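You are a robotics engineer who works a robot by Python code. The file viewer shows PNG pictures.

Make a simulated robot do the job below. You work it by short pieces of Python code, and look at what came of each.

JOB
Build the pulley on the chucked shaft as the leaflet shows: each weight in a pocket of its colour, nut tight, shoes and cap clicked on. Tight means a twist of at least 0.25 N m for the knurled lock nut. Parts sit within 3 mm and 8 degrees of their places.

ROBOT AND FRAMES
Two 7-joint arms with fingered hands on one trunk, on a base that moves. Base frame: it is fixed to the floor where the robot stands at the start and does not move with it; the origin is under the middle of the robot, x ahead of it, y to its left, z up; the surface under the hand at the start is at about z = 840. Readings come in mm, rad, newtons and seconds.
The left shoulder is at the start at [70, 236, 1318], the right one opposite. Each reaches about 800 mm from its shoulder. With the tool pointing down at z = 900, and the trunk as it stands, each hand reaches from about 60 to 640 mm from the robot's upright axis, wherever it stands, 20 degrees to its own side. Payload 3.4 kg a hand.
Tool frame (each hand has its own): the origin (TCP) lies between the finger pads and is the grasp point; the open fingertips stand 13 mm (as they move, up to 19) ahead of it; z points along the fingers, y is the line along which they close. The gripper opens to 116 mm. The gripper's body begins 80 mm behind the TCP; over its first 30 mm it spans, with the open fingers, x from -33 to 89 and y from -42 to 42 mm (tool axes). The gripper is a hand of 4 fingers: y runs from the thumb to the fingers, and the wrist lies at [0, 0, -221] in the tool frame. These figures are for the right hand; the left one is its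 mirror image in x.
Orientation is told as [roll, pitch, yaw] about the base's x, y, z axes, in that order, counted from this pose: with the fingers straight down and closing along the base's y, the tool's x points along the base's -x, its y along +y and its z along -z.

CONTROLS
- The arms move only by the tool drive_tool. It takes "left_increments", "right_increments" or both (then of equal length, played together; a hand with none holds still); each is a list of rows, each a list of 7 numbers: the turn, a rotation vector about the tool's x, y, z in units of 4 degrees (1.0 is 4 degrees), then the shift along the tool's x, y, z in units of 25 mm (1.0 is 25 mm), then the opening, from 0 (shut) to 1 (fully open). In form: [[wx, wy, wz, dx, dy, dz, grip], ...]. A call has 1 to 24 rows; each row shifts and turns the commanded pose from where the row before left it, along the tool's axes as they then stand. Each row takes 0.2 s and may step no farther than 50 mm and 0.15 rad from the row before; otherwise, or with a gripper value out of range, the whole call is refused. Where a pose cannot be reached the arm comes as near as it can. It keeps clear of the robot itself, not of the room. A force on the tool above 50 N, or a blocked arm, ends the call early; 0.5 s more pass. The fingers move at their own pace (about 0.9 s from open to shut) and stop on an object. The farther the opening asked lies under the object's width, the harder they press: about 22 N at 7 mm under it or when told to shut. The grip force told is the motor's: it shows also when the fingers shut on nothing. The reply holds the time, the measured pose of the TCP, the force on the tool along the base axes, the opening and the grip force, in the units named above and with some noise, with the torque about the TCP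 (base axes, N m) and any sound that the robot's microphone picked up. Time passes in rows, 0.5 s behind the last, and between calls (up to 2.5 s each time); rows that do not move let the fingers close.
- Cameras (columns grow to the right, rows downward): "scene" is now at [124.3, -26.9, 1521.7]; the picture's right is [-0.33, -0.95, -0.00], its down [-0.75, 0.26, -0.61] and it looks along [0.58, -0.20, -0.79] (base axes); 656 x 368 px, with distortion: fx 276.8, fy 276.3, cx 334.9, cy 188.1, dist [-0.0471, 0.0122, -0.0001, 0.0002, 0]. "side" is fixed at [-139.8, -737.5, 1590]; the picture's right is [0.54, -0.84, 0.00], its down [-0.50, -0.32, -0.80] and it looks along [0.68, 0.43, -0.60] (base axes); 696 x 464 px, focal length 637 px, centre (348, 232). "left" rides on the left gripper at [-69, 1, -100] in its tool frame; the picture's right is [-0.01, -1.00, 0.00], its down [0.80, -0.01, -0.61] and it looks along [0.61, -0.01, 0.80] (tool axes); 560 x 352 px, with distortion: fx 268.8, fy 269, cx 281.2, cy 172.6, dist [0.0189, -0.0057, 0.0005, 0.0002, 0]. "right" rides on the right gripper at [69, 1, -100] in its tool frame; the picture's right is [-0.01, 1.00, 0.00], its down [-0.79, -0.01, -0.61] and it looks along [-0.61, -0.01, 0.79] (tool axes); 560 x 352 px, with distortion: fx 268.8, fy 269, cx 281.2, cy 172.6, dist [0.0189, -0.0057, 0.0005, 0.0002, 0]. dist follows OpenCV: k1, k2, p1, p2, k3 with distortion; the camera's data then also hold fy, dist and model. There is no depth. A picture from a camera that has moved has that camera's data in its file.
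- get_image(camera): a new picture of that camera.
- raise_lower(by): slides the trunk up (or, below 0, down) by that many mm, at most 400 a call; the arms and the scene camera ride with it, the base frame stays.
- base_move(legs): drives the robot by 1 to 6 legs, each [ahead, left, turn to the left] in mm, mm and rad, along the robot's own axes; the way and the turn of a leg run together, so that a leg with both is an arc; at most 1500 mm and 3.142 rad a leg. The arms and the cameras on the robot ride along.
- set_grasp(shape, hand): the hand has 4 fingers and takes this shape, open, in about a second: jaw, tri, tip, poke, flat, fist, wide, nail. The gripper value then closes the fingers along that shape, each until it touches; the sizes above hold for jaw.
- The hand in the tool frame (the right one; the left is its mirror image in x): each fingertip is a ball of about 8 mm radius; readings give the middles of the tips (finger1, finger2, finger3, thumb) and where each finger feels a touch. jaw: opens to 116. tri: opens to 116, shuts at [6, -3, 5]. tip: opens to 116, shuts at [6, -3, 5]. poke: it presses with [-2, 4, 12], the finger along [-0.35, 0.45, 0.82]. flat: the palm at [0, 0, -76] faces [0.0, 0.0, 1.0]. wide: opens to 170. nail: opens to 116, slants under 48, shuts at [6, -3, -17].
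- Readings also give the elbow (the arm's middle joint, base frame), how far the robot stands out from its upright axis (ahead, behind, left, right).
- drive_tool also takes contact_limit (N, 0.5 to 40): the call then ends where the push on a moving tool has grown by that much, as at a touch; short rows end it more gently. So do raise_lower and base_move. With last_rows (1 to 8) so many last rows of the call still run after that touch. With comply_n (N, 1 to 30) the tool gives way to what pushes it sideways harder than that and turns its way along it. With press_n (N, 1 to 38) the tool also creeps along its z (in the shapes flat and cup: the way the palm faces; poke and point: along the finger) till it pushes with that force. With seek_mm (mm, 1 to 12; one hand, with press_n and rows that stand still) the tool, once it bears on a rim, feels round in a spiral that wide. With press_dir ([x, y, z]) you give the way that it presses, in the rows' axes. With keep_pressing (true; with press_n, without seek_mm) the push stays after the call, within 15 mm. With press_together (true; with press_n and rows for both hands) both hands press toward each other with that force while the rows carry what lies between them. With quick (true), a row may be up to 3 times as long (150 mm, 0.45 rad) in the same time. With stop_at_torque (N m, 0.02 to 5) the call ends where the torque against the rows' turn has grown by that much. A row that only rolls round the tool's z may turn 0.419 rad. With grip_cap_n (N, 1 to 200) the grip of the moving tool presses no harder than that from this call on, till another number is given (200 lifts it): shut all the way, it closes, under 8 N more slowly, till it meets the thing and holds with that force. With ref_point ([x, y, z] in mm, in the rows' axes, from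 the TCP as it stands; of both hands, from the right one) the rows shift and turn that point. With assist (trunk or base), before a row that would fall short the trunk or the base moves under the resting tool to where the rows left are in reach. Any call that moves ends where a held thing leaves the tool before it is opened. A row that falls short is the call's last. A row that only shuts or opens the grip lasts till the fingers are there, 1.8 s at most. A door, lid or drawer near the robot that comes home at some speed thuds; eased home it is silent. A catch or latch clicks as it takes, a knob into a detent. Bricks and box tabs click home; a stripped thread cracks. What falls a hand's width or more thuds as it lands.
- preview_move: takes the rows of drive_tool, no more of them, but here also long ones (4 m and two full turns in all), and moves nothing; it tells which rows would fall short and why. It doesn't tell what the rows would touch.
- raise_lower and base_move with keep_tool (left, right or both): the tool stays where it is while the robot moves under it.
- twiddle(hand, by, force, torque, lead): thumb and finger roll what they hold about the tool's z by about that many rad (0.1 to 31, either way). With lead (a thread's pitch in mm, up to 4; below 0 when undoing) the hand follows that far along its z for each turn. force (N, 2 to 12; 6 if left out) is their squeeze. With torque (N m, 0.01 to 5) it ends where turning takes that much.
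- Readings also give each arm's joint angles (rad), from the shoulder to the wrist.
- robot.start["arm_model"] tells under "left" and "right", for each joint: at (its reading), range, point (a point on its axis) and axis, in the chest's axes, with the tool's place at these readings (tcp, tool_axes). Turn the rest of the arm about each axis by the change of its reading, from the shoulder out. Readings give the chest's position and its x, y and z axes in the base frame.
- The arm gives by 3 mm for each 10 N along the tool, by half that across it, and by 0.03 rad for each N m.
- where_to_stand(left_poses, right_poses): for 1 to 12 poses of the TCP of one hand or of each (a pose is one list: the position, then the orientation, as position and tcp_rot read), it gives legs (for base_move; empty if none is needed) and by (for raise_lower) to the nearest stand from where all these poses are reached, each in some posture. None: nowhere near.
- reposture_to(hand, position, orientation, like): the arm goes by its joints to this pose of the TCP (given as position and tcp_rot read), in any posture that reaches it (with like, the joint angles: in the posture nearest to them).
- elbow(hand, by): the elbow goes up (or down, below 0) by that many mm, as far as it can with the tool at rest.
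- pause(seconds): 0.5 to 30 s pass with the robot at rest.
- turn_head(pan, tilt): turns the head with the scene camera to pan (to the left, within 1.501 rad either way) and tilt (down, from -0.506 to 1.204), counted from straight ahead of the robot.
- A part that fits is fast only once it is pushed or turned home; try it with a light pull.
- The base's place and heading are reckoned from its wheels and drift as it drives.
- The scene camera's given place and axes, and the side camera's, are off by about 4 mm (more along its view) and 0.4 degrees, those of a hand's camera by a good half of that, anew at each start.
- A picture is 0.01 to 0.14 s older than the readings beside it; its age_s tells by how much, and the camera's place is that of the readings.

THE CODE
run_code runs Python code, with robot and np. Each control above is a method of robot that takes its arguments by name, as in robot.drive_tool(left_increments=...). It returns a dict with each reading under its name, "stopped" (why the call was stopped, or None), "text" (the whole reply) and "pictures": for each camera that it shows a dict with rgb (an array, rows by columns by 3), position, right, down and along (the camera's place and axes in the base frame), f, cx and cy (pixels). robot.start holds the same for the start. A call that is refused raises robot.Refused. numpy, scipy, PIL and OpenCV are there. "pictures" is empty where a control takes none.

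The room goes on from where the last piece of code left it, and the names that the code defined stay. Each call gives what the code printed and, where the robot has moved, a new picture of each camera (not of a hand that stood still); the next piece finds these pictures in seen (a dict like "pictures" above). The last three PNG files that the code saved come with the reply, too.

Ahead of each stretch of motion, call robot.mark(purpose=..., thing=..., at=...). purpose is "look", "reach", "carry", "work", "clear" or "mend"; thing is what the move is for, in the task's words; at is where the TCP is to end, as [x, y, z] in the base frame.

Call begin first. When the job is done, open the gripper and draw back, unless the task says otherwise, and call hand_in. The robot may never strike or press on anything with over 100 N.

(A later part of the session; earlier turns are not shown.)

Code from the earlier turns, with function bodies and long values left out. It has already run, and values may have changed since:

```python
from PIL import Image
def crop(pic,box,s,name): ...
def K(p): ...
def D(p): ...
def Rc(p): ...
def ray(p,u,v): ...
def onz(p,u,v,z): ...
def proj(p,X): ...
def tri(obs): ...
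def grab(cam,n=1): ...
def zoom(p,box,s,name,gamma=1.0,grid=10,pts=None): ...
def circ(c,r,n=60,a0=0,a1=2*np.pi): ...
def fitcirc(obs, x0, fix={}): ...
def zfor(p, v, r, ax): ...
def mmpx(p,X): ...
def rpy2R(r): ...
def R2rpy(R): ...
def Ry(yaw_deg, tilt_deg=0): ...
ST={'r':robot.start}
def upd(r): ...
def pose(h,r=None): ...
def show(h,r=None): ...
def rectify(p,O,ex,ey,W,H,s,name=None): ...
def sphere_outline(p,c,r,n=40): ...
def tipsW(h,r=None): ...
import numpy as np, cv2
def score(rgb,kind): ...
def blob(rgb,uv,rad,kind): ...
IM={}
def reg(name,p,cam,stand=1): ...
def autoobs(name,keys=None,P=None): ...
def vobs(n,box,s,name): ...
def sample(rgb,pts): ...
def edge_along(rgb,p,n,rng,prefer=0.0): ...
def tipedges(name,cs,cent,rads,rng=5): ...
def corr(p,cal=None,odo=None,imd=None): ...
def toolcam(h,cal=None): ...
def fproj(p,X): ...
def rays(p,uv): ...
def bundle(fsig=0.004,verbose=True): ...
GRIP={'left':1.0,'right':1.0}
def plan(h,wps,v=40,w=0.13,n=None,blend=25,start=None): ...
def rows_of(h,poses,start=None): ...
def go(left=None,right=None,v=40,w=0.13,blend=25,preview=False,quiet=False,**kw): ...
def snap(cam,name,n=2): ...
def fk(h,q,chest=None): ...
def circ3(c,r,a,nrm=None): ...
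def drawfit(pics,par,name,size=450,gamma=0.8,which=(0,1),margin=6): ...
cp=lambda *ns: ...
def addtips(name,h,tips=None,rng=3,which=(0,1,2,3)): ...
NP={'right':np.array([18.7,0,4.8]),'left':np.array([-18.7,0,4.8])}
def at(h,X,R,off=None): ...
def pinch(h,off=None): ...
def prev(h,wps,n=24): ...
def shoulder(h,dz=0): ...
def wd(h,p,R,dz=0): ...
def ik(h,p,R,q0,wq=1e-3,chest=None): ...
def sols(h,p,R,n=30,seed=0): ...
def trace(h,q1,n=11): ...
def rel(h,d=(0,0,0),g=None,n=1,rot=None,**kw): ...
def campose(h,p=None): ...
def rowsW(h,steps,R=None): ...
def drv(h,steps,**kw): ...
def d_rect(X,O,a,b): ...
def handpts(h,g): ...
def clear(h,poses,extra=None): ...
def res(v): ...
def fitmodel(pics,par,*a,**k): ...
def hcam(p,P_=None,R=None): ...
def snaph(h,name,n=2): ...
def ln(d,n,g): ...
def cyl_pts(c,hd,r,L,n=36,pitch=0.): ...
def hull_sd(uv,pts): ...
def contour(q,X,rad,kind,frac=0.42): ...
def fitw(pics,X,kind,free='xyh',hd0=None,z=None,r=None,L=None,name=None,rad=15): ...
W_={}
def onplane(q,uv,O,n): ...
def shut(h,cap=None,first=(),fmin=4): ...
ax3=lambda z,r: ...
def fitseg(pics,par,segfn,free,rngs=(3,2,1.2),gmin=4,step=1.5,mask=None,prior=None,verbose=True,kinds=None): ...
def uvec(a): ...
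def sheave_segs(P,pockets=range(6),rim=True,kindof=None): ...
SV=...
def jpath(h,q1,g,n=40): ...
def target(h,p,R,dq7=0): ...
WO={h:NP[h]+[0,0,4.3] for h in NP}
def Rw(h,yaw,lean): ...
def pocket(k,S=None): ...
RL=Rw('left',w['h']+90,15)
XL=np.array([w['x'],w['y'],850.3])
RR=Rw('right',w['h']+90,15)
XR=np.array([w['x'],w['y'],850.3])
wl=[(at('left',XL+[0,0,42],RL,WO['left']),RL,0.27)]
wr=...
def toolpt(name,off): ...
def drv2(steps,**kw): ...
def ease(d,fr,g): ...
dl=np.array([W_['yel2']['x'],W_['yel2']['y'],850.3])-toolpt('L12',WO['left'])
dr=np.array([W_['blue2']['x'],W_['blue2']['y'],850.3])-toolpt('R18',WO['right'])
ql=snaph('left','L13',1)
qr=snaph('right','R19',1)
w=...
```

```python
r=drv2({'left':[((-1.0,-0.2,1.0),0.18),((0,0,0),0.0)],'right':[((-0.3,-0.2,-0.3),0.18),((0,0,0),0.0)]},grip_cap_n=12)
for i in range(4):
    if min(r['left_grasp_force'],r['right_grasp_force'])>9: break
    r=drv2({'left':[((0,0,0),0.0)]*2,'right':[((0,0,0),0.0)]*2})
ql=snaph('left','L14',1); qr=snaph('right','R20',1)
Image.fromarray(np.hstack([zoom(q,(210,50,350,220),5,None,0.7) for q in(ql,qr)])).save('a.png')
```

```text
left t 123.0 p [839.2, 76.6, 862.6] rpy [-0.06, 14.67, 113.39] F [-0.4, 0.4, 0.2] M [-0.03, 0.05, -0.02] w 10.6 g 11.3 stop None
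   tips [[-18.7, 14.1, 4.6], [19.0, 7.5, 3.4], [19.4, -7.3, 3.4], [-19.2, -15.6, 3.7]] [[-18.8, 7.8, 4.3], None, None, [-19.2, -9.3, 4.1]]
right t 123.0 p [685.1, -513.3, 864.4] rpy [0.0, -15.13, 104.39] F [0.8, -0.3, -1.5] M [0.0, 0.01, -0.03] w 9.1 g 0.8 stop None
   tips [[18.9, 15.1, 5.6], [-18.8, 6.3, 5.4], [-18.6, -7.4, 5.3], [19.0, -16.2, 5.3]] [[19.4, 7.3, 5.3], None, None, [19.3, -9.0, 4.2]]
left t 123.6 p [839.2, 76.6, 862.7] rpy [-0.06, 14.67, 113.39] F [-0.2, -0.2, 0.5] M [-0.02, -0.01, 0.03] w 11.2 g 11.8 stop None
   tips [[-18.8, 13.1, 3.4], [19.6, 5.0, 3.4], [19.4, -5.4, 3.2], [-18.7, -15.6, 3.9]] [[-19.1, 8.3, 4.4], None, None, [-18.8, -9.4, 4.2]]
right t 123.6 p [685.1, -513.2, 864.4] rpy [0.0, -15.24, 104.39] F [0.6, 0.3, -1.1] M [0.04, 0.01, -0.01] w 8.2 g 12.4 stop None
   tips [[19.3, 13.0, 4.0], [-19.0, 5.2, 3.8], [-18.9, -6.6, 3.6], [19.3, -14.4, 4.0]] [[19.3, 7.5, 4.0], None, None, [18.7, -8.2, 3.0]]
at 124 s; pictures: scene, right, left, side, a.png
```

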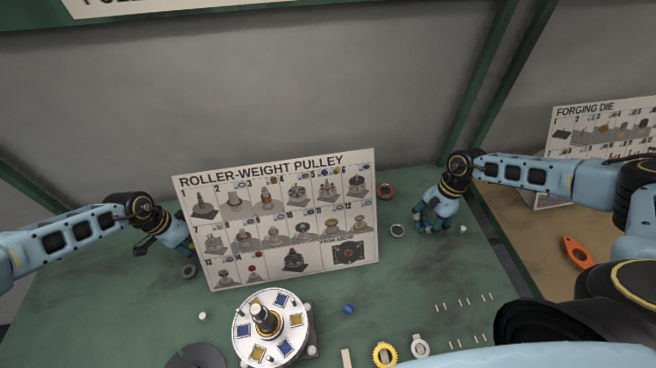

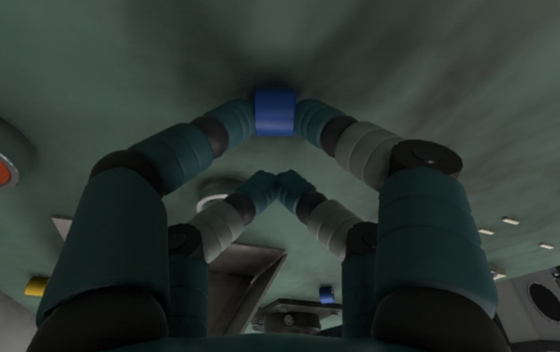

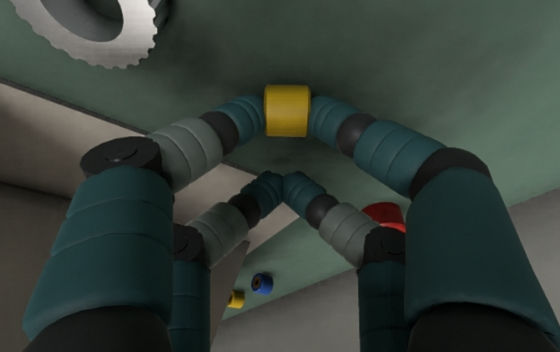

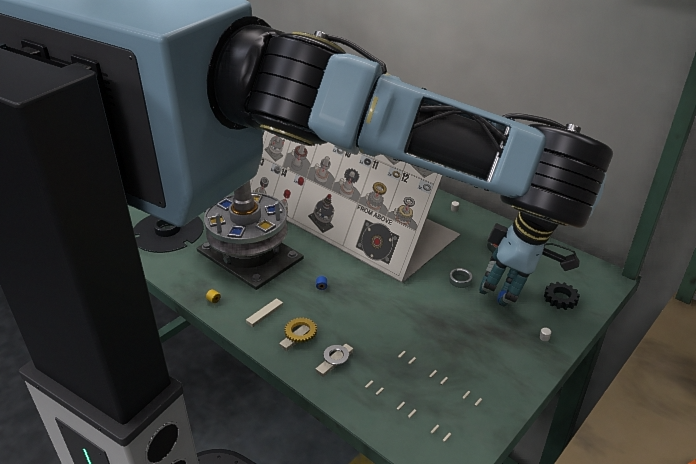

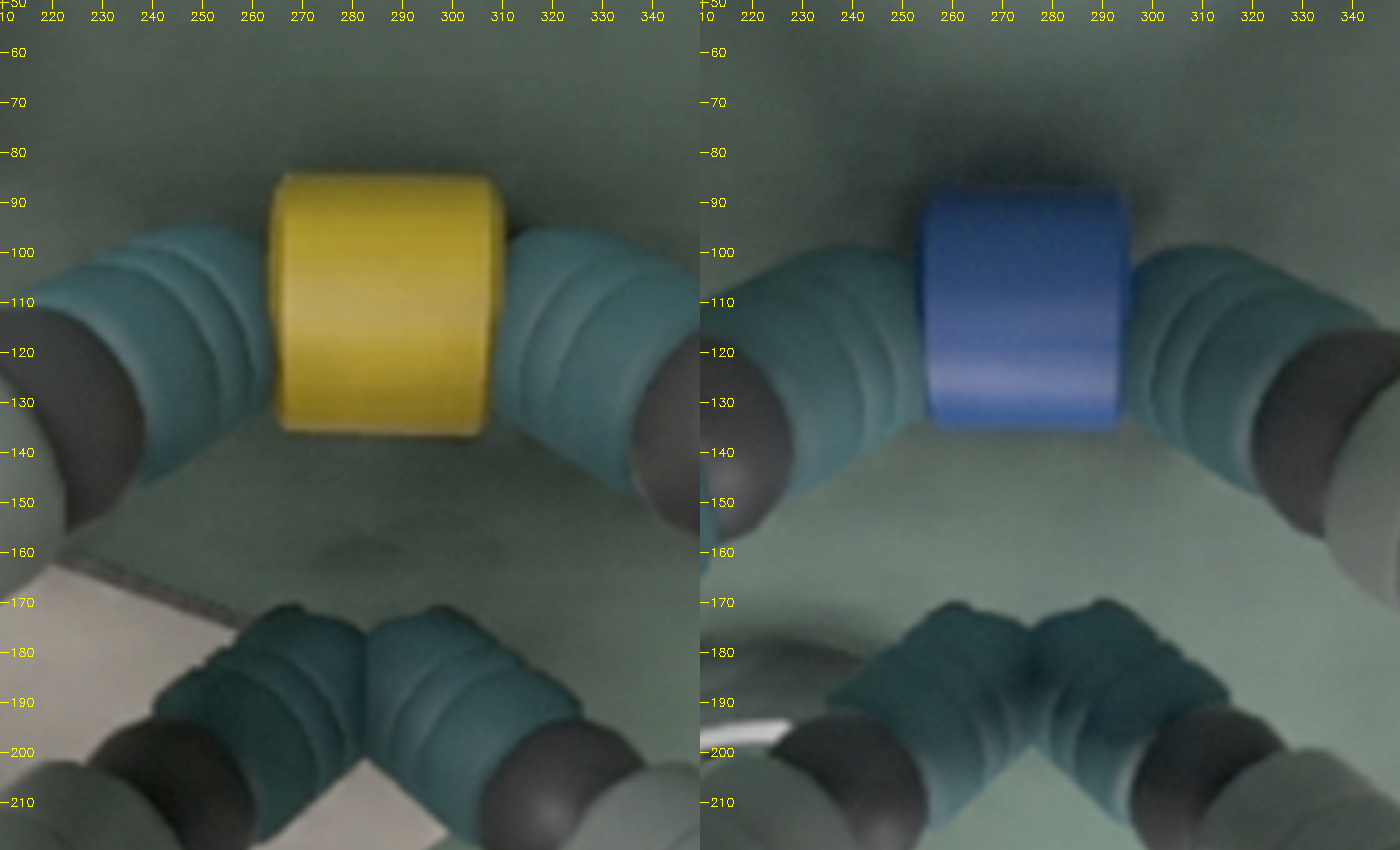

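```python
X0,az0=pocket(0); Rp=Rw('left',az0,45); O=WO['left']
hov=lambda X,az:X+uvec(az)*10+[0,0,22]
wl=[(at('left',[830,98,885],RL,O),RL,None,18),(at('left',[700,100,975],Rw('left',78,28),O),Rw('left',78,28),None),(at('left',hov(X0,az0)+uvec(az0)*14+[0,0,26],Rp,O),Rp,None),(at('left',hov(X0,az0),Rp,O),Rp,None,12)]
X5,az5=pocket(5); Rq=Rw('right',125,35); Or=WO['right']
wr=[(at('right',XR+[0,0,40],RR,Or),RR,None,18),(at('right',[600,-290,985],Rq,Or),Rq,None)]
clear('left',plan('left',wl,n=60));clear('right',plan('right',wr,n=50))
r=go(left=wl,right=wr,preview=True)
if 'every row' in r['text']:
    robot.mark(purpose='carry',thing='yellow weight',at=[float(x) for x in at('left',X0,Rp,O)])
    r=go(left=wl,right=wr); print(r.get('left_touch'),r.get('right_touch'))
    ql=snaph('left','L15',2); zoom(ql,(150,0,420,220),5,'a.png',0.7)
```

```text
left clear {'leaf': 7, 'shaft': 19, 'table': 8, 'disc': -8, 'wall': 114} wrist dist 407 525
right clear {'leaf': 31, 'shaft': 167, 'table': 8, 'disc': 114, 'wall': 145} wrist dist 345 469
19 rows; every row is in reach
left fingertips at the last pose, as now bent (base frame): [[613.0, -39.0, 965.0], [591.0, -57.0, 993.0], [595.0, -66.0, 993.0], [623.0, -65.0, 965.0]]
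right fingertips at the last pose, as now bent (base frame): [[589.0, -302.0, 988.0], [578.0, -271.0, 1010.0], [587.0, -265.0, 1010.0], [612.0, -286.0, 988.0]]
left t 127.9 p [607.2, -54.4, 981.7] rpy [-0.57, 45.03, 22.06] F [-0.2, -0.5, 0.3] M [-0.01, -0.01, -0.02] w 11.1 g 12.1 stop None
   err [-0.5  1.2  0.7] [-0.39, -0.12, 0.29] tips [[-18.8, 13.1, 3.4], [19.6, 5.0, 3.4], [19.4, -5.4, 3.2], [-18.7, -15.6, 3.9]] q [1.405, 0.585, -1.906, 1.576, -0.925, 1.358, -0.398]
right t 127.9 p [592.3, -284.4, 1001.7] rpy [0.0, -34.89, 124.73] F [0.2, 0.6, -0.9] M [-0.01, -0.02, 0.0] w 8.2 g 11.6 stop None
   err [-1.9 -2.7 -1.5] [-0.09, -0.06, -0.27] tips [[19.3, 13.0, 4.0], [-19.0, 5.2, 3.8], [-18.9, -6.6, 3.6], [19.3, -14.4, 4.0]] q [1.079, 1.169, -1.47, 2.093, -1.306, 1.204, 0.164]
["left joints allow a turn about the tool's z of: [2.618, -3.665]", "right joints allow a turn about the tool's z of: [2.793, -3.142]"]
[[-19.0, 8.0, 3.6], None, None, [-19.4, -9.1, 3.9]] [[19.0, 8.4, 4.2], None, None, [19.5, -8.8, 4.1]]
at 128 s; pictures: scene, right, left, side, a.png
```

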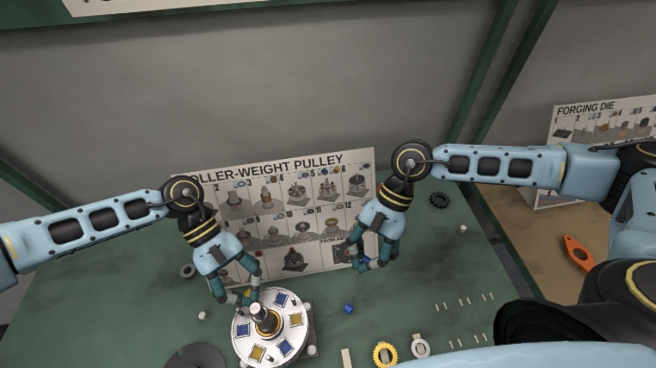

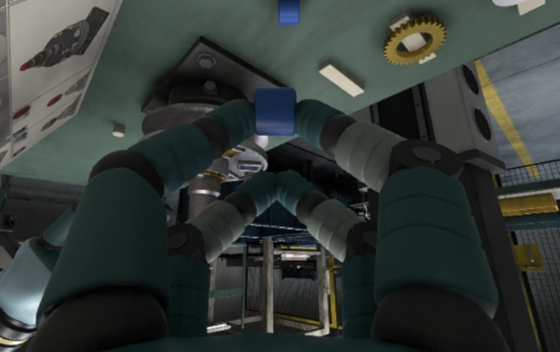

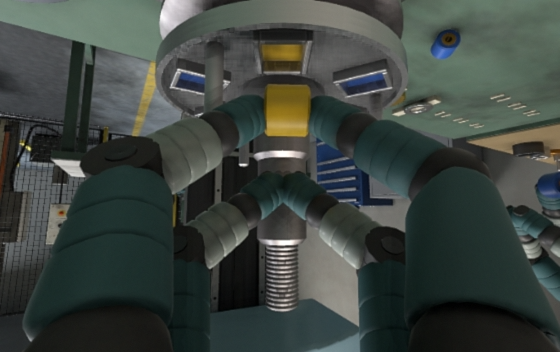

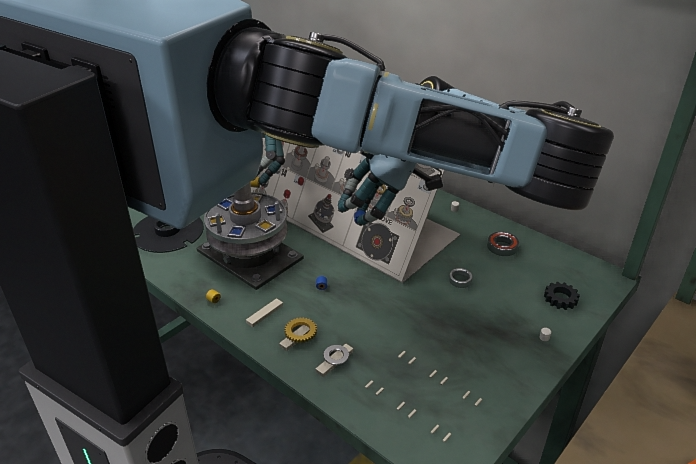

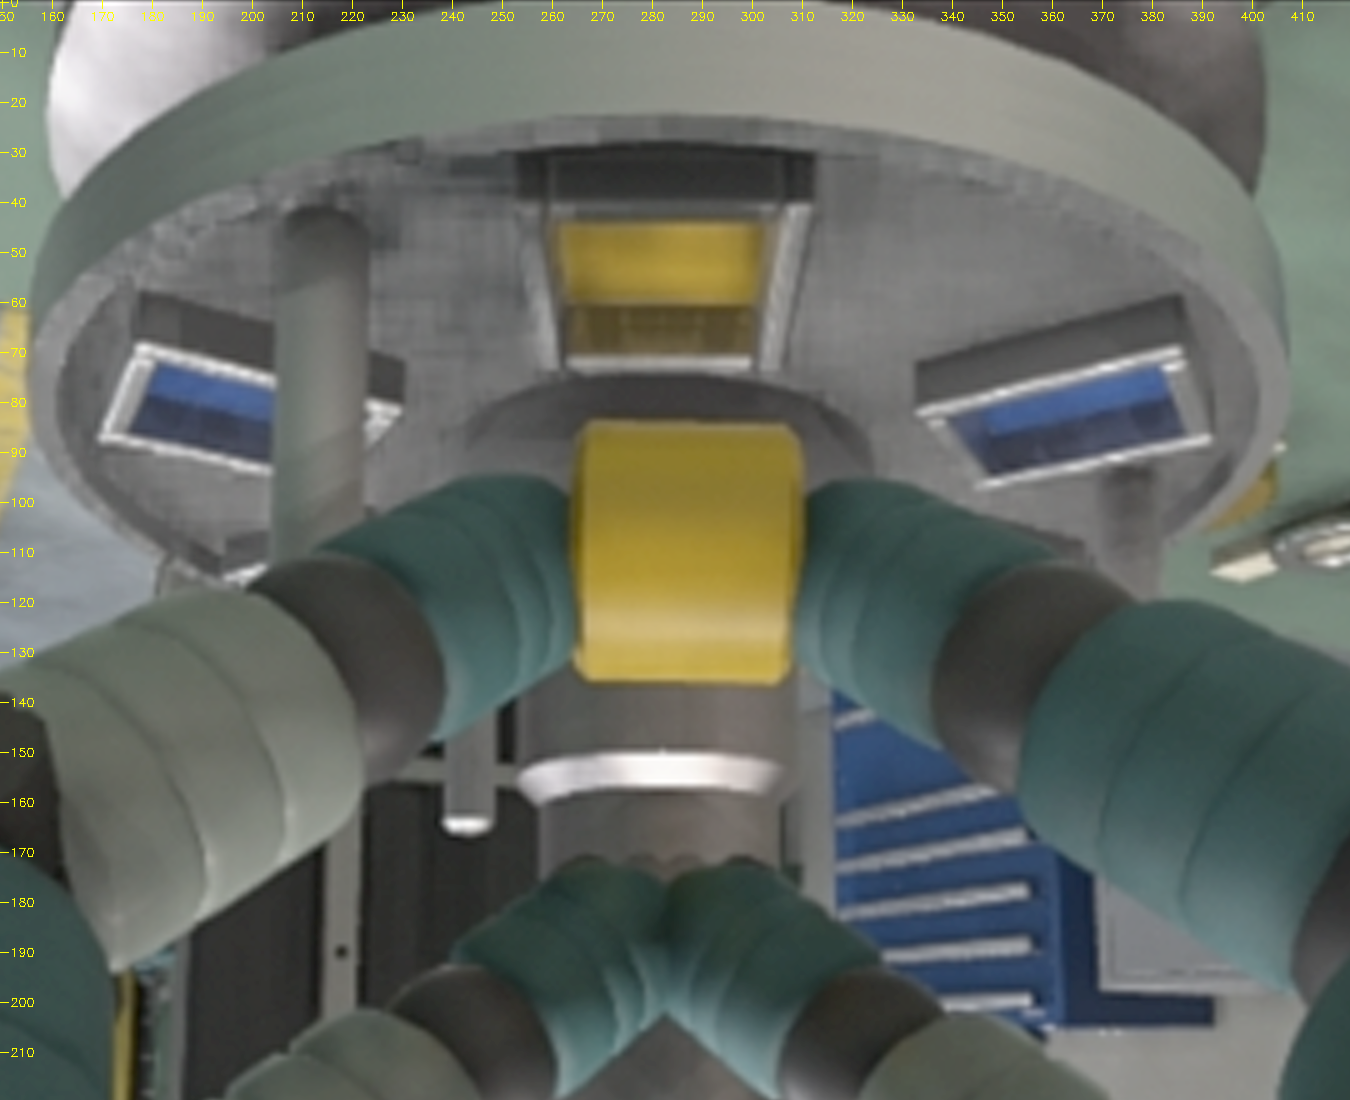

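```python
def sheave2(P,pockets=range(6)):
    c=np.array([P['x'],P['y'],P['z']]); X=[];T=[];tags=[]
    for k in pockets:
        e=uvec(P['th']+60*k); f=uvec(P['th']+60*k+90); o=c+e*P['rp']+[0,0,P['hw']]
        for s in(-1,1):
            for t in np.linspace(-.38,.38,9):
                X+=[o+e*s*P['a']/2+f*t*P['b'],o+f*s*P['b']/2+e*t*P['a']];T+=[f,e];tags+=[('rgb',k,'in')]*2
        for s in(-1,1):   # outer wall: upright corners and top edge of the outward face
            for t in (0.3,0.5,0.7):
                X.append(o+e*(P['a']/2+P['t'])+f*s*(P['b']/2+P['t'])-[0,0,P['hw']*t]);T.append(np.array([0,0,1.]));tags.append(('rgb',k,'corner'))
        for t in np.linspace(-.4,.4,9): X.append(o+e*(P['a']/2+P['t'])+f*t*P['b']);T.append(f);tags.append(('rgb',k,'face'))
    for a in np.arange(0,360,4): X.append(c+uvec(a)*P['rr']+[0,0,P['hr']]);T.append(uvec(a+90));tags.append(('rgb',a,'rim'))
    return np.array(X),np.array(T),tags
def dang(a,b): return (a-b+180)%360-180
def fitpocket(q,k,S,free=('x','y','z','th'),rngs=(5,3,1.5),name='a.png',**kw):
    az=S['th']+60*k
    def mask(ip,t,uv,X):
        if t[2]=='rim': return abs(dang(t[1],az))>85 or uv[1]>85
        d=(t[1]-k)%6
        if d==0: return False
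        return d not in(1,5) or t[2]!='in' or uv[1]>95 or (d==(1 if k%2==0 else 5))
    P=fitseg([q],S,sheave2,list(free),mask=mask,rngs=rngs,gmin=5,**kw)
    if name: zoom(q,(150,0,420,150),5,name,0.7,pts=P['_draw'][0])
    return P
SV2=dict({k:v for k,v in SV.items() if k!='_draw'},a=22,b=19,t=2,hw=6,z=928.5,rr=73.8,hr=4.5)
P=fitpocket(ql,0,SV2,name=None)
P=fitpocket(ql,0,P,free=('x','y','z','th','a','b','t','hr','hw'),rngs=(2.5,1.5,1.2),prior=dict(hw=0.3,z=1))
w=fitw([ql],toolpt('L15',WO['left']),'yel','xyzh',hd0=az0+90,rad=11,name='b.png')
print(toolpt('L15',WO['left']),pocket(0,P))
```

```text
{'x': 554.98, 'y': -75.64, 'z': 928.23, 'th': 22.38, 'rp': 52.03, 'a': 22.0, 'b': 19.0, 'hw': 6.0, 'rr': 73.8, 'hr': 4.5, 't': 2.0} n 120 mad 0.39
{'x': 555.18, 'y': -75.57, 'z': 928.47, 'th': 22.89, 'rp': 52.03, 'a': 21.88, 'b': 19.84, 'hw': 6.02, 'rr': 73.8, 'hr': 4.52, 't': 2.79} n 120 mad 0.21
{'x': 614.5, 'y': -52.2, 'z': 963.4, 'h': 109.6, 'r': 10.2, 'L': 17.2, 'p': 0.0} mad 0.28
[613.4 -52.1 962.6] (array([603.1, -55.3, 938.5]), np.float64(22.893604737708817))
at 128 s; pictures: a.png, b.png
```

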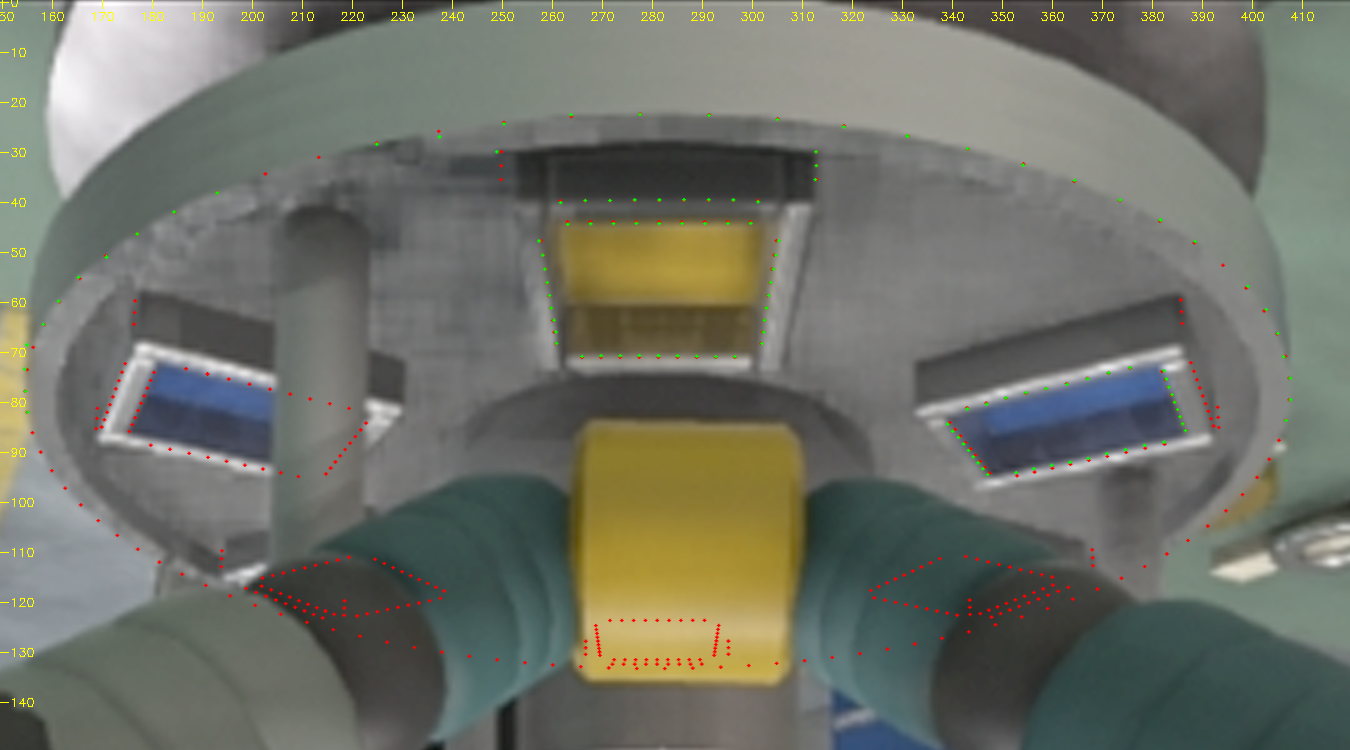

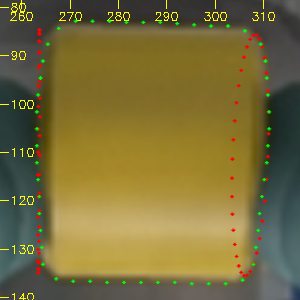

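```python
SV2.update(b=18.9,t=2.3,a=21.9)
P=fitpocket(ql,0,dict(P,b=18.9,t=2.3,a=21.9,y=P['y']-0.4),rngs=(1.5,1.2),name=None)
def weight_in(h,name,kind):
    q=hcam(IM[name]); P_,R=IM[name]['tool']; X=P_+R@WO[h]
    c=contour(q,X,11,kind); uv=(c.max(0)+c.min(0))/2
    d=rays(q,[uv])[0]; Y=q['position']+d*((X-q['position'])@d)
    print('weight in tool',(Y-P_)@R); return Y
Y=weight_in('left','L15','yel'); X,az=pocket(0,P); d=X+uvec(az)*0.5-Y; print(d)
robot.mark(purpose='carry',thing='yellow weight',at=[float(x) for x in pose('left')[0]+d])
dxy=np.r_[d[:2],0]
r=drv('left',[(dxy*0.3+[0,0,-3],0),(dxy*0.45+[0,0,-5],0),(dxy*0.25+[0,0,-5],0),((0,0,d[2]+13+8),0)])
ql=snaph('left','L16',1); zoom(ql,(190,20,380,170),6,'a.png',0.7)
P=fitpocket(ql,0,P,rngs=(3,1.5,1.2),name=None); Y=weight_in('left','L16','yel'); X,az=pocket(0,P); d=X-Y; print(d,'radial',d@uvec(az),'tang',d@uvec(az+90))
```

```text
{'x': 555.03, 'y': -75.65, 'z': 928.25, 'th': 22.35, 'rp': 52.03, 'a': 21.9, 'b': 18.9, 'hw': 6.02, 'rr': 73.8, 'hr': 4.52, 't': 2.3} n 120 mad 0.38
weight in tool [-18.6  -1.2   9. ]
[-10.3  -2.4 -24.5]
left t 129.2 p [597.1, -57.6, 964.9] rpy [-0.57, 45.03, 22.17] F [-0.5, -0.3, 0.2] M [-0.01, 0.01, 0.04] w 11.1 g 11.5 stop None
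   tips [[-18.8, 13.1, 3.4], [19.6, 5.0, 3.4], [19.4, -5.4, 3.2], [-18.7, -15.6, 3.9]] [] [[-19.4, 8.5, 3.8], None, None, [-18.9, -8.9, 3.9]]
{'x': 554.82, 'y': -76.61, 'z': 926.85, 'th': 23.38, 'rp': 52.03, 'a': 21.9, 'b': 18.9, 'hw': 6.02, 'rr': 73.8, 'hr': 4.52, 't': 2.3} n 69 mad 0.28
weight in tool [-18.9   0.2   9.2]
[-1.5 -0.9 -8.4] radial -1.7251372294739713 tang -0.22838736648804264
at 129 s; pictures: scene, left, side, a.png
```

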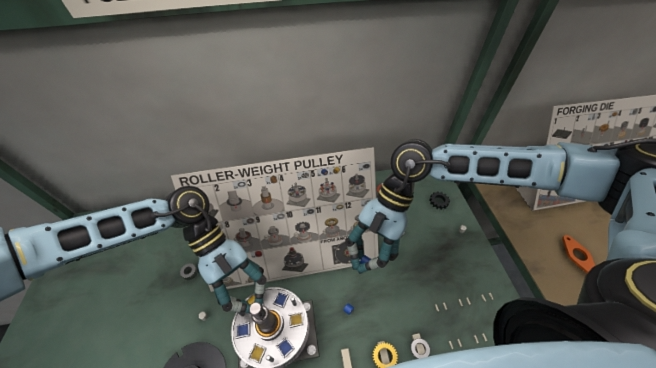

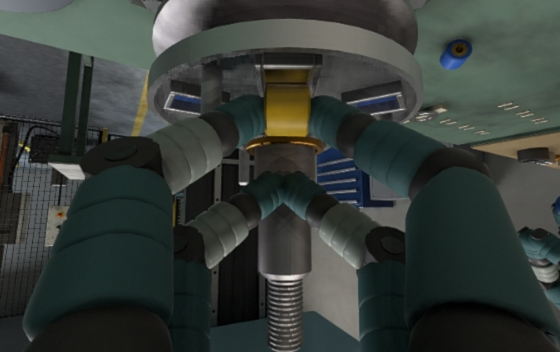

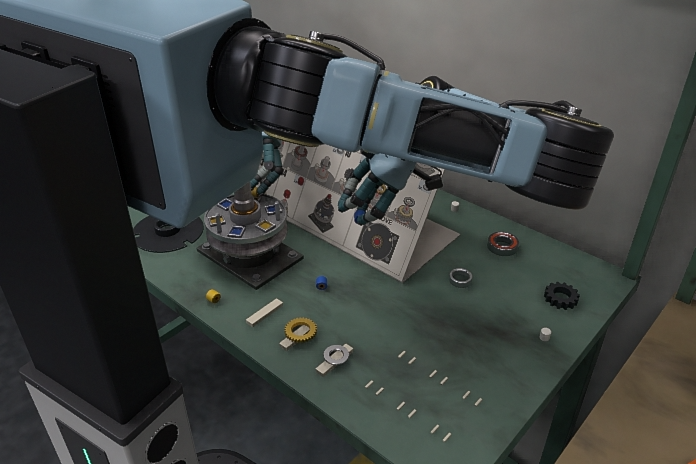

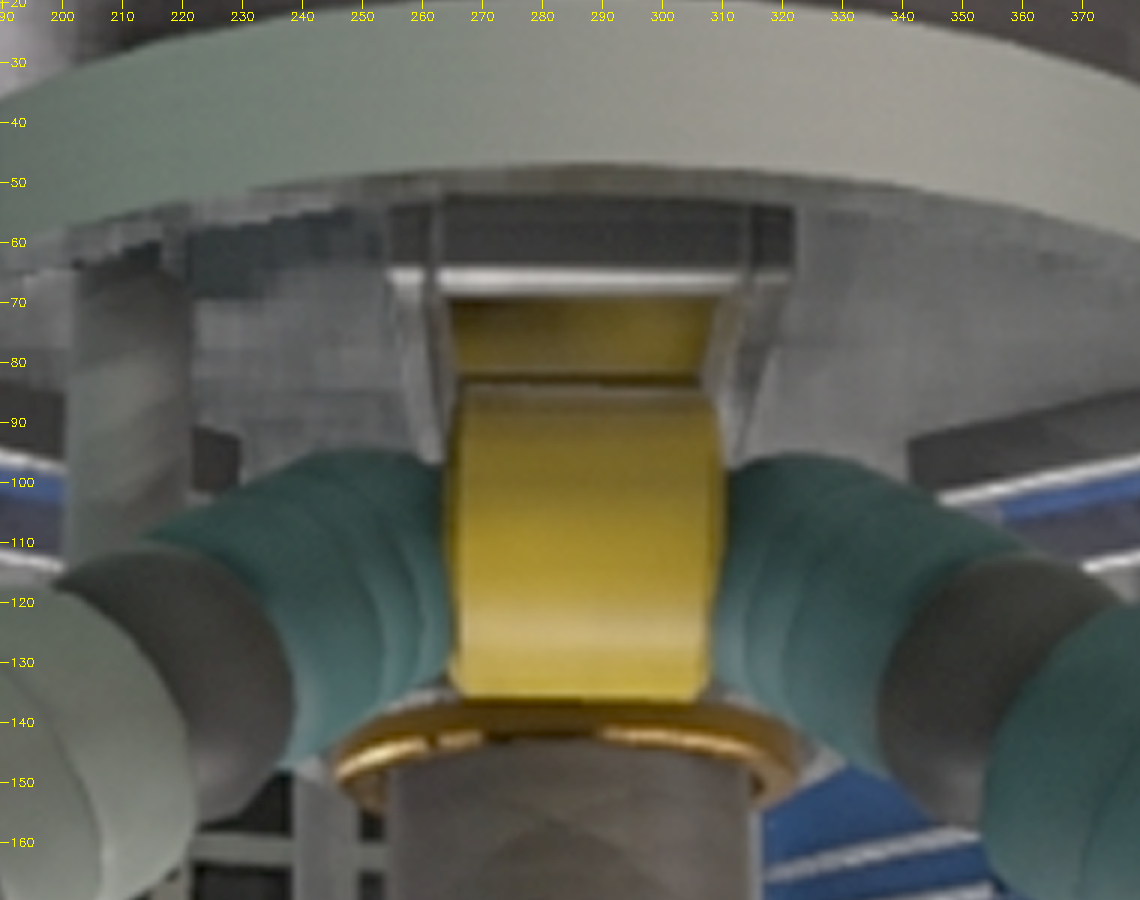

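```python
dd_=uvec(az)*-1.1+uvec(az+90)*-0.4
r=drv('left',[(dd_*0.6+[0,0,-1],0),(dd_*0.4+[0,0,-1.5],0)]+ln((0,0,-7.5),5,0),contact_limit=2.5)
ql=snaph('left','L17',1); zoom(ql,(190,20,380,170),6,'a.png',0.7)
print(toolpt('L17',WO['left']))
```

```text
left t 131.2 p [595.4, -58.7, 958.1] rpy [-0.52, 44.98, 22.29] F [-0.5, 0.5, -0.4] M [0.02, 0.02, -0.01] w 11.3 g 12.0 stop stopped in row 7 (left hand): the force on the tool changed by as much as was asked; the commanded pose now lies on the row's line, as far along as the tool got
   tips [[-18.8, 13.1, 3.4], [19.6, 5.0, 3.4], [19.4, -5.4, 3.2], [-18.7, -15.6, 3.9]] [] [[-19.5, 7.5, 3.9], None, None, [-20.1, -8.6, 3.8]]
[602.5 -56.1 939.3]
at 131 s; pictures: scene, left, side, a.png
```

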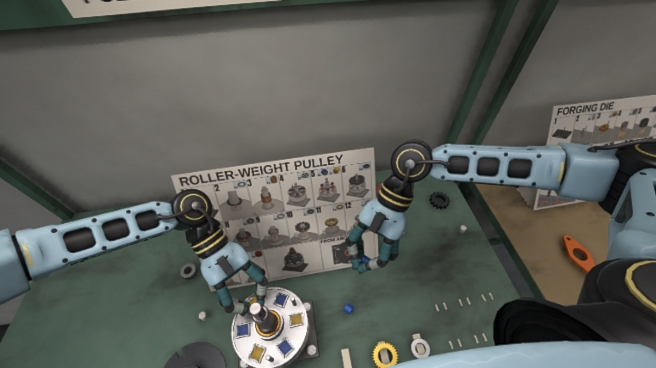

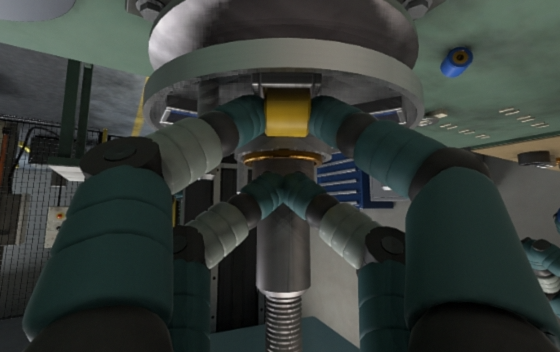

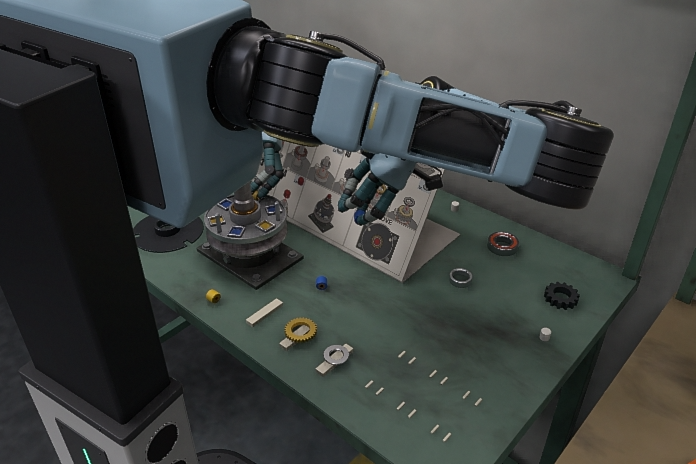

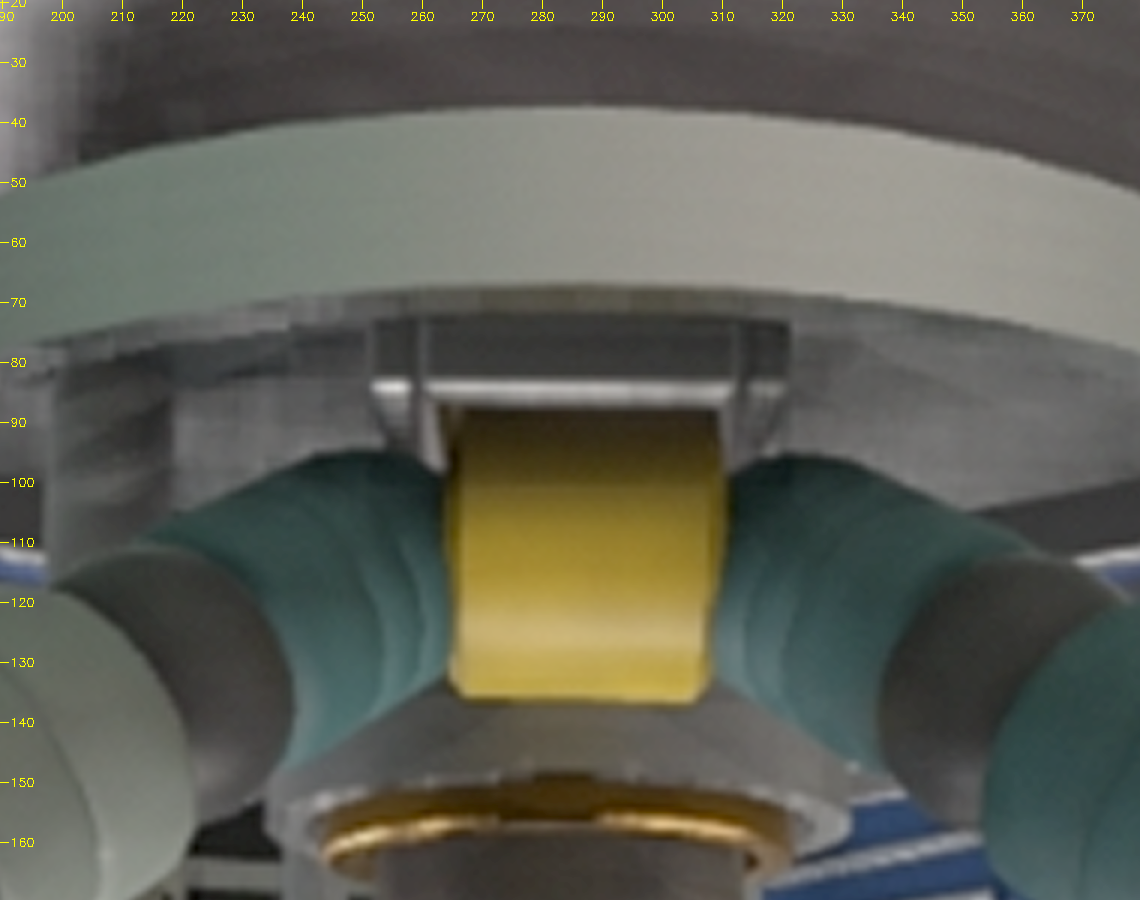

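```python
robot.mark(purpose='clear',thing='yellow weight',at=[640,-40,1010])
r=drv('left',[((0,0,0),0.17)])
```

```text
left t 132.5 p [595.4, -58.8, 958.2] rpy [-0.52, 44.98, 22.17] F [0.6, -0.5, -0.1] M [0.02, -0.01, 0.0] w 15.1 g 0.0 stop None
   tips [[-18.3, 16.4, 4.6], [19.9, 8.6, 4.6], [19.6, -9.0, 3.9], [-18.7, -15.6, 3.9]] [] [[-17.3, 20.4, 2.5], None, None, None]
at 133 s; pictures: scene, left, side
```

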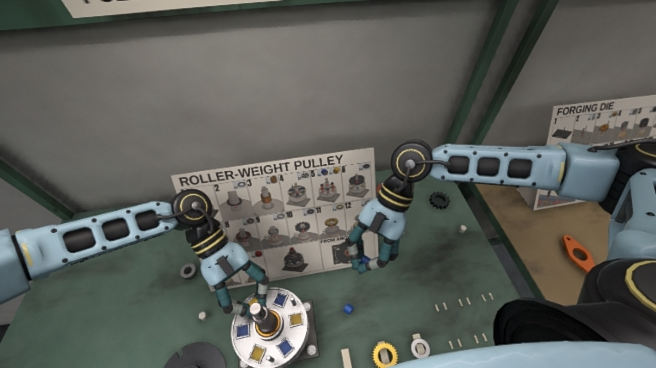

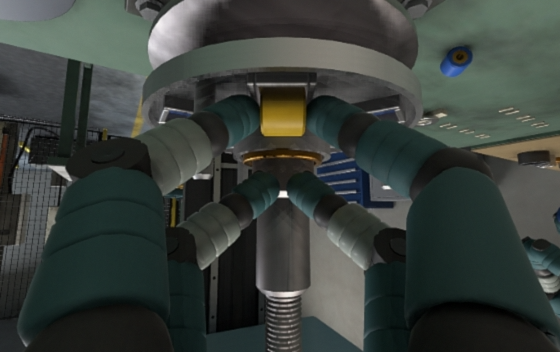

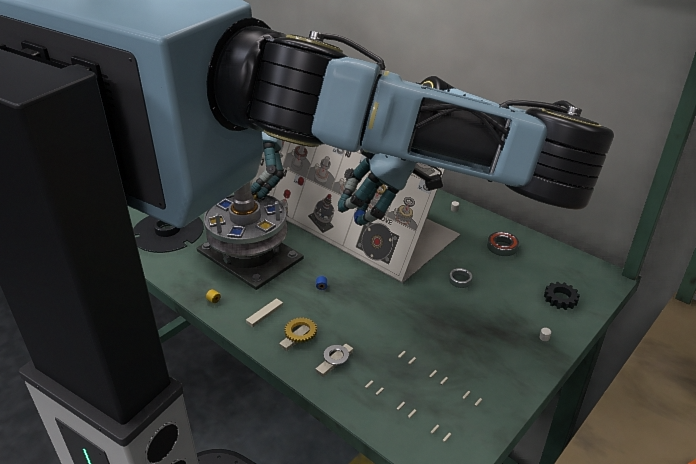

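```python
p,R=pose('left')
Rwait=Rw('left',80,20)
wl=[(p-R[:,2]*14,None,0.17,5),(p-R[:,2]*50+[0,10,10],None,0.2,20),([640,130,1060],Rw('left',60,25),0.27)]
SV2.update({k:P[k] for k in('x','y','th')}); SV2['th']=24.0; SV2['x']=555.5; SV2['y']=-76.2
X5,az5=pocket(5,SV2); Rq=Rw('right',az5-180,45)
wr=[(None,None,None),(at('right',hov(X5,az5)+uvec(az5)*14+[0,-10,24],Rq,Or),Rq,None,14),(at('right',hov(X5,az5),Rq,Or),Rq,None,10)]
clear('left',plan('left',wl,n=40)); clear('right',plan('right',wr,n=40))
def gap(pl,pr):
    m=1e9
    for (p,R,g),(p2,R2,g2) in zip(pl,pr):
        A=handpts('left',g);B=handpts('right',g2)
        m=min(m,(np.linalg.norm((p+A[:,:3]@R.T)[:,None]-(p2+B[:,:3]@R2.T)[None],axis=2)-A[:,3][:,None]-B[:,3][None]).min())
    return m
print('gap',gap(plan('left',wl,n=20),plan('right',wr,n=20)))
r=go(left=wl,right=wr,preview=True)
nb=np.array([np.cos(-.145),np.sin(-.145),0])
c0=corr(IM['C0']);c1=corr(IM['C1'])
print('wall foot',[onz(c0,*uv,0)@nb for uv in[(0,274.5),(65,267)]],'table back',[onz(c1,*uv,840)@nb for uv in[(80,211),(170,199.5),(380,170),(440,164.5)]])
print('L11 table back',[onz(hcam(IM['L11']),*uv,840)@nb for uv in[(470,119),(559,46),(410,165)]])
for nn in (940,975,1010): print(nn,[onplane(c1,[uv],nb*nn,nb)[0] for uv in[(20,27),(170,14),(320,5)]])
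```

```text
left clear {'leaf': 23, 'shaft': 8, 'table': 94, 'disc': -9, 'wall': 167} wrist dist 359 456
right clear {'leaf': 24, 'shaft': 18, 'table': 115, 'disc': -8, 'wall': 163} wrist dist 345 452
gap 92.20533549202612
16 rows; every row is in reach
left fingertips at the last pose, as now bent (base frame): [[635.0, 152.0, 1049.0], [624.0, 118.0, 1065.0], [640.0, 109.0, 1065.0], [662.0, 136.0, 1049.0]]
right fingertips at the last pose, as now bent (base frame): [[600.0, -125.0, 963.0], [583.0, -102.0, 990.0], [590.0, -94.0, 990.0], [616.0, -103.0, 963.0]]
wall foot [np.float64(1026.418306975789), np.float64(1007.6992951097545)] table back [np.float64(1001.5259979951206), np.float64(994.8673192829857), np.float64(990.752078328675), np.float64(977.1087933296006)]
L11 table back [np.float64(991.7286449953265), np.float64(991.7229927174494), np.float64(985.8079613041906)]
940 [array([ 971.7,  148.9, 1355.4]), array([ 939.9,  -68.7, 1355. ]), array([ 905.1, -307.1, 1350. ])]
975 [array([1010.1,  169.7, 1344.6]), array([ 976.2,  -62.5, 1344.2]), array([ 939. , -317. , 1338.8])]
1010 [array([1048.5,  190.5, 1333.8]), array([1012.5,  -56.4, 1333.4]), array([ 973. , -326.9, 1327.7])]
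at 133 s; pictures: scene, side
```

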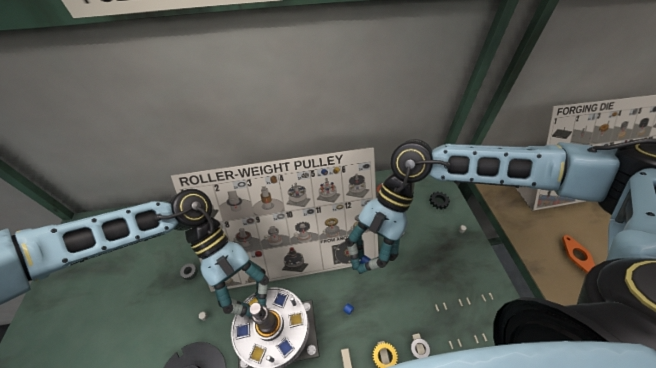

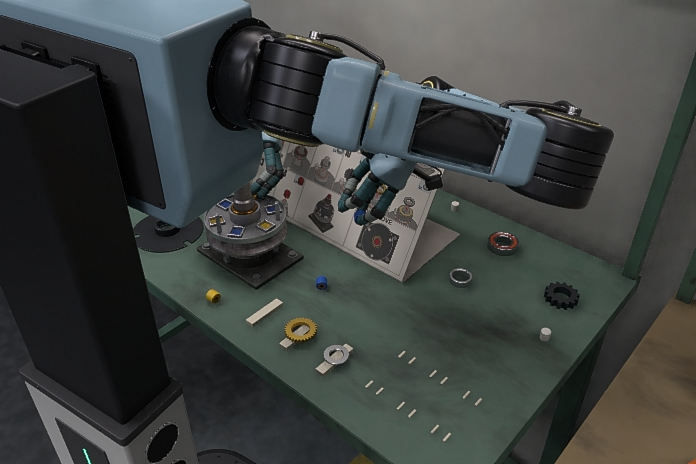

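```python
WALL=1000
robot.mark(purpose='carry',thing='blue weight',at=[float(x) for x in at('right',X5,Rq,Or)])
r=go(left=wl,right=wr); print(r.get('right_touch'))
qr=snaph('right','R21',2)
P=fitpocket(qr,5,SV2,rngs=(5,3,1.5,1.2))
Y=weight_in('right','R21','blue'); X,az=pocket(5,P); d=X-Y; print(d,'radial',d@uvec(az),'tang',d@uvec(az+90))
```

```text
left t 137.1 p [644.0, 129.5, 1059.5] rpy [0.0, 25.15, 59.53] F [0.7, -0.5, 0.0] M [-0.01, -0.02, 0.05] w 30.4 g 0.1 stop None
   err [ 4.  -0.5 -0.5] [-0.13, 0.08, -0.47] tips [[-19.1, 22.6, 3.9], [19.2, 23.1, 4.7], [18.7, -22.6, 5.2], [-19.4, -24.3, 5.3]] q [1.768, 1.363, -1.963, 2.009, -1.173, 1.344, 0.014]
right t 137.1 p [598.2, -108.3, 979.4] rpy [0.29, -44.75, 143.93] F [0.7, 0.4, 0.0] M [0.01, -0.01, -0.02] w 8.3 g 12.0 stop None
   err [-2.   0.4 -0.8] [-0.31, -0.08, 0.13] tips [[19.3, 13.0, 4.0], [-19.0, 5.2, 3.8], [-18.9, -6.6, 3.6], [19.3, -14.4, 4.0]] q [1.075, 0.447, -1.511, 1.58, -1.23, 1.316, 0.045]
["left joints allow a turn about the tool's z of: [2.967, -2.967]", "right joints allow a turn about the tool's z of: [3.665, -2.967]"]
[[18.9, 7.5, 3.9], None, None, [18.8, -9.1, 4.1]]
{'x': 555.87, 'y': -75.26, 'z': 927.97, 'th': 23.08, 'rp': 52.03, 'a': 21.9, 'b': 18.9, 'hw': 6.0, 'rr': 73.8, 'hr': 4.5, 't': 2.3} n 103 mad 0.18
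weight in tool [19.3 -0.2  9.4]
[ -7.2   5.  -20.6] radial -8.731905504602432 tang -0.28837470970208096
at 137 s; pictures: scene, right, left, side, a.png
```

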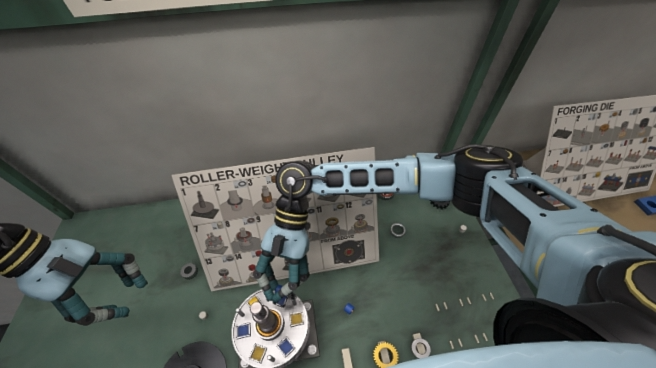

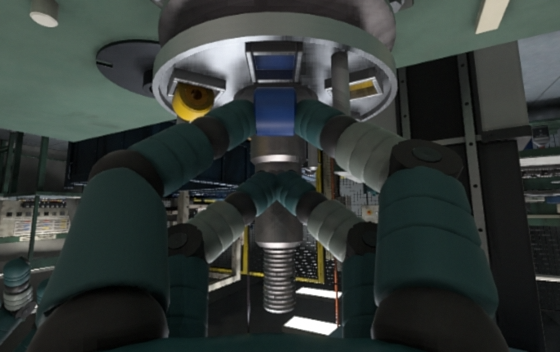

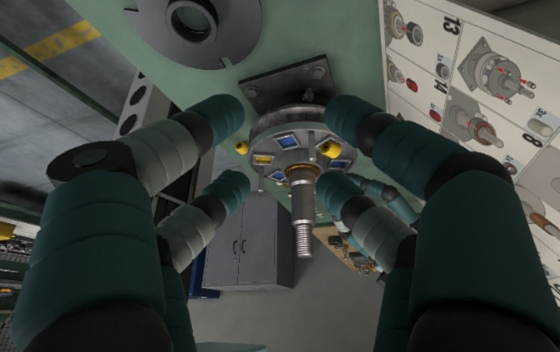

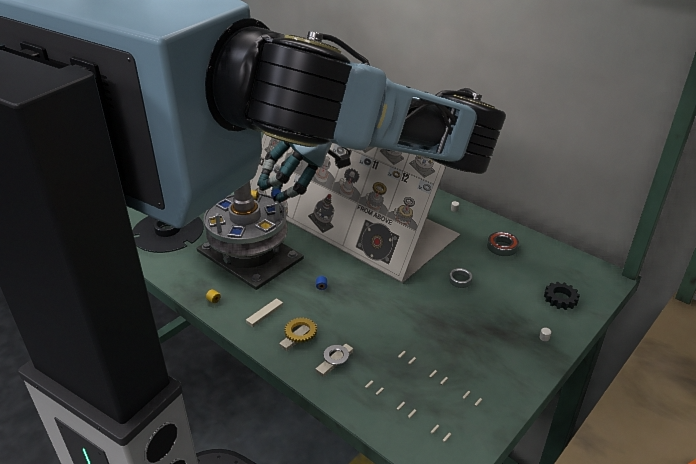

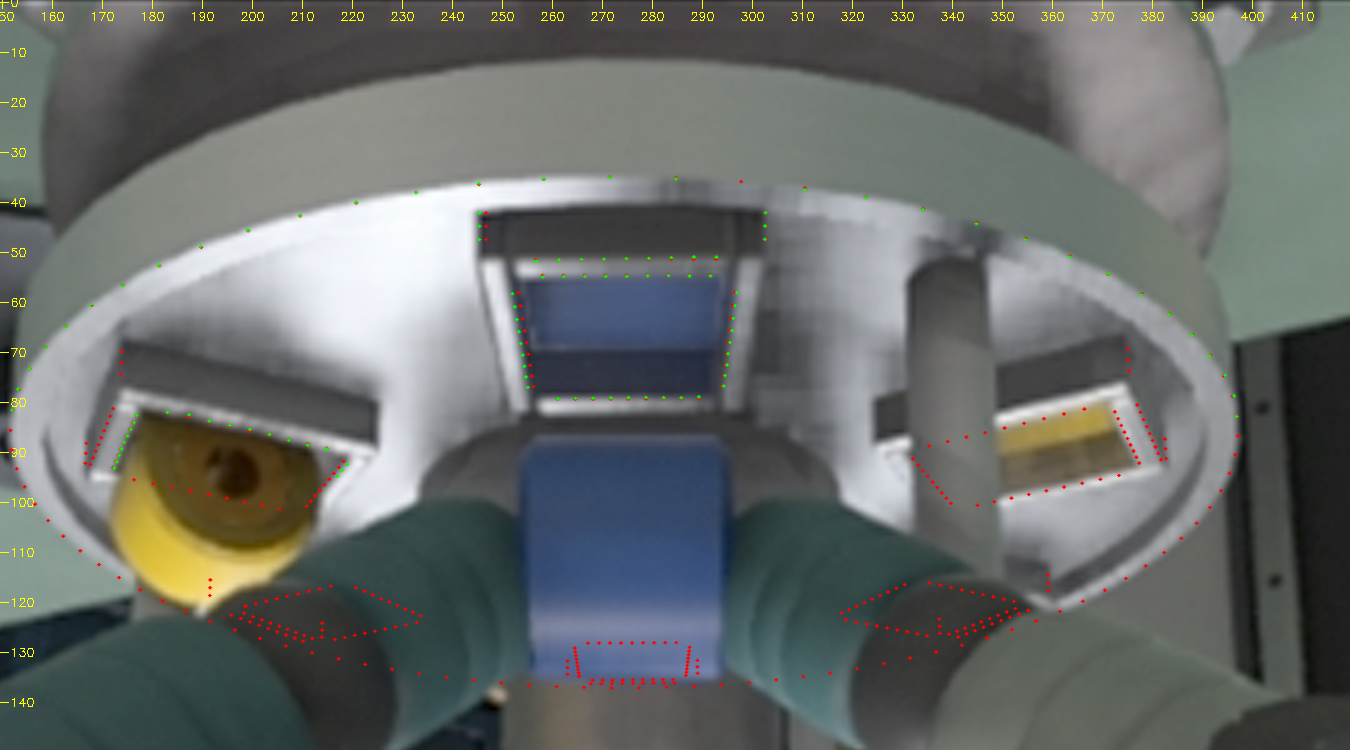

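```python
def lower_in(h,d,extra=1.5):
    dxy=np.r_[d[:2],0]; dz=d[2]-extra
    st=[(dxy*0.3+[0,0,dz*0.13],0),(dxy*0.4+[0,0,dz*0.2],0),(dxy*0.3+[0,0,dz*0.2],0)]+ln((0,0,dz*0.47),6,0)
    return drv(h,st,contact_limit=2.5)
r=lower_in('right',d+uvec(az)*0.2)
qr=snaph('right','R22',1); zoom(qr,(190,20,380,170),6,'a.png',0.7); print(toolpt('R22',WO['right']))
ql=snaph('left','L18',4); Image.fromarray(np.rot90(zoom(ql,(380,0,560,200),6,None,1.0,grid=0),1).copy()).save('b.png')
```

```text
right t 139.2 p [594.1, -102.7, 958.9] rpy [0.29, -44.75, 143.93] F [0.5, -0.7, 1.5] M [-0.08, -0.04, 0.0] w 8.3 g 11.7 stop None
   tips [[19.3, 13.0, 4.0], [-19.0, 5.2, 3.8], [-18.9, -6.6, 3.6], [19.3, -14.4, 4.0]] [] [[19.4, 9.0, 4.3], None, None, [18.9, -8.9, 3.9]]
[ 600.  -106.4  939.2]
at 139 s; pictures: scene, right, side, a.png, b.png
```

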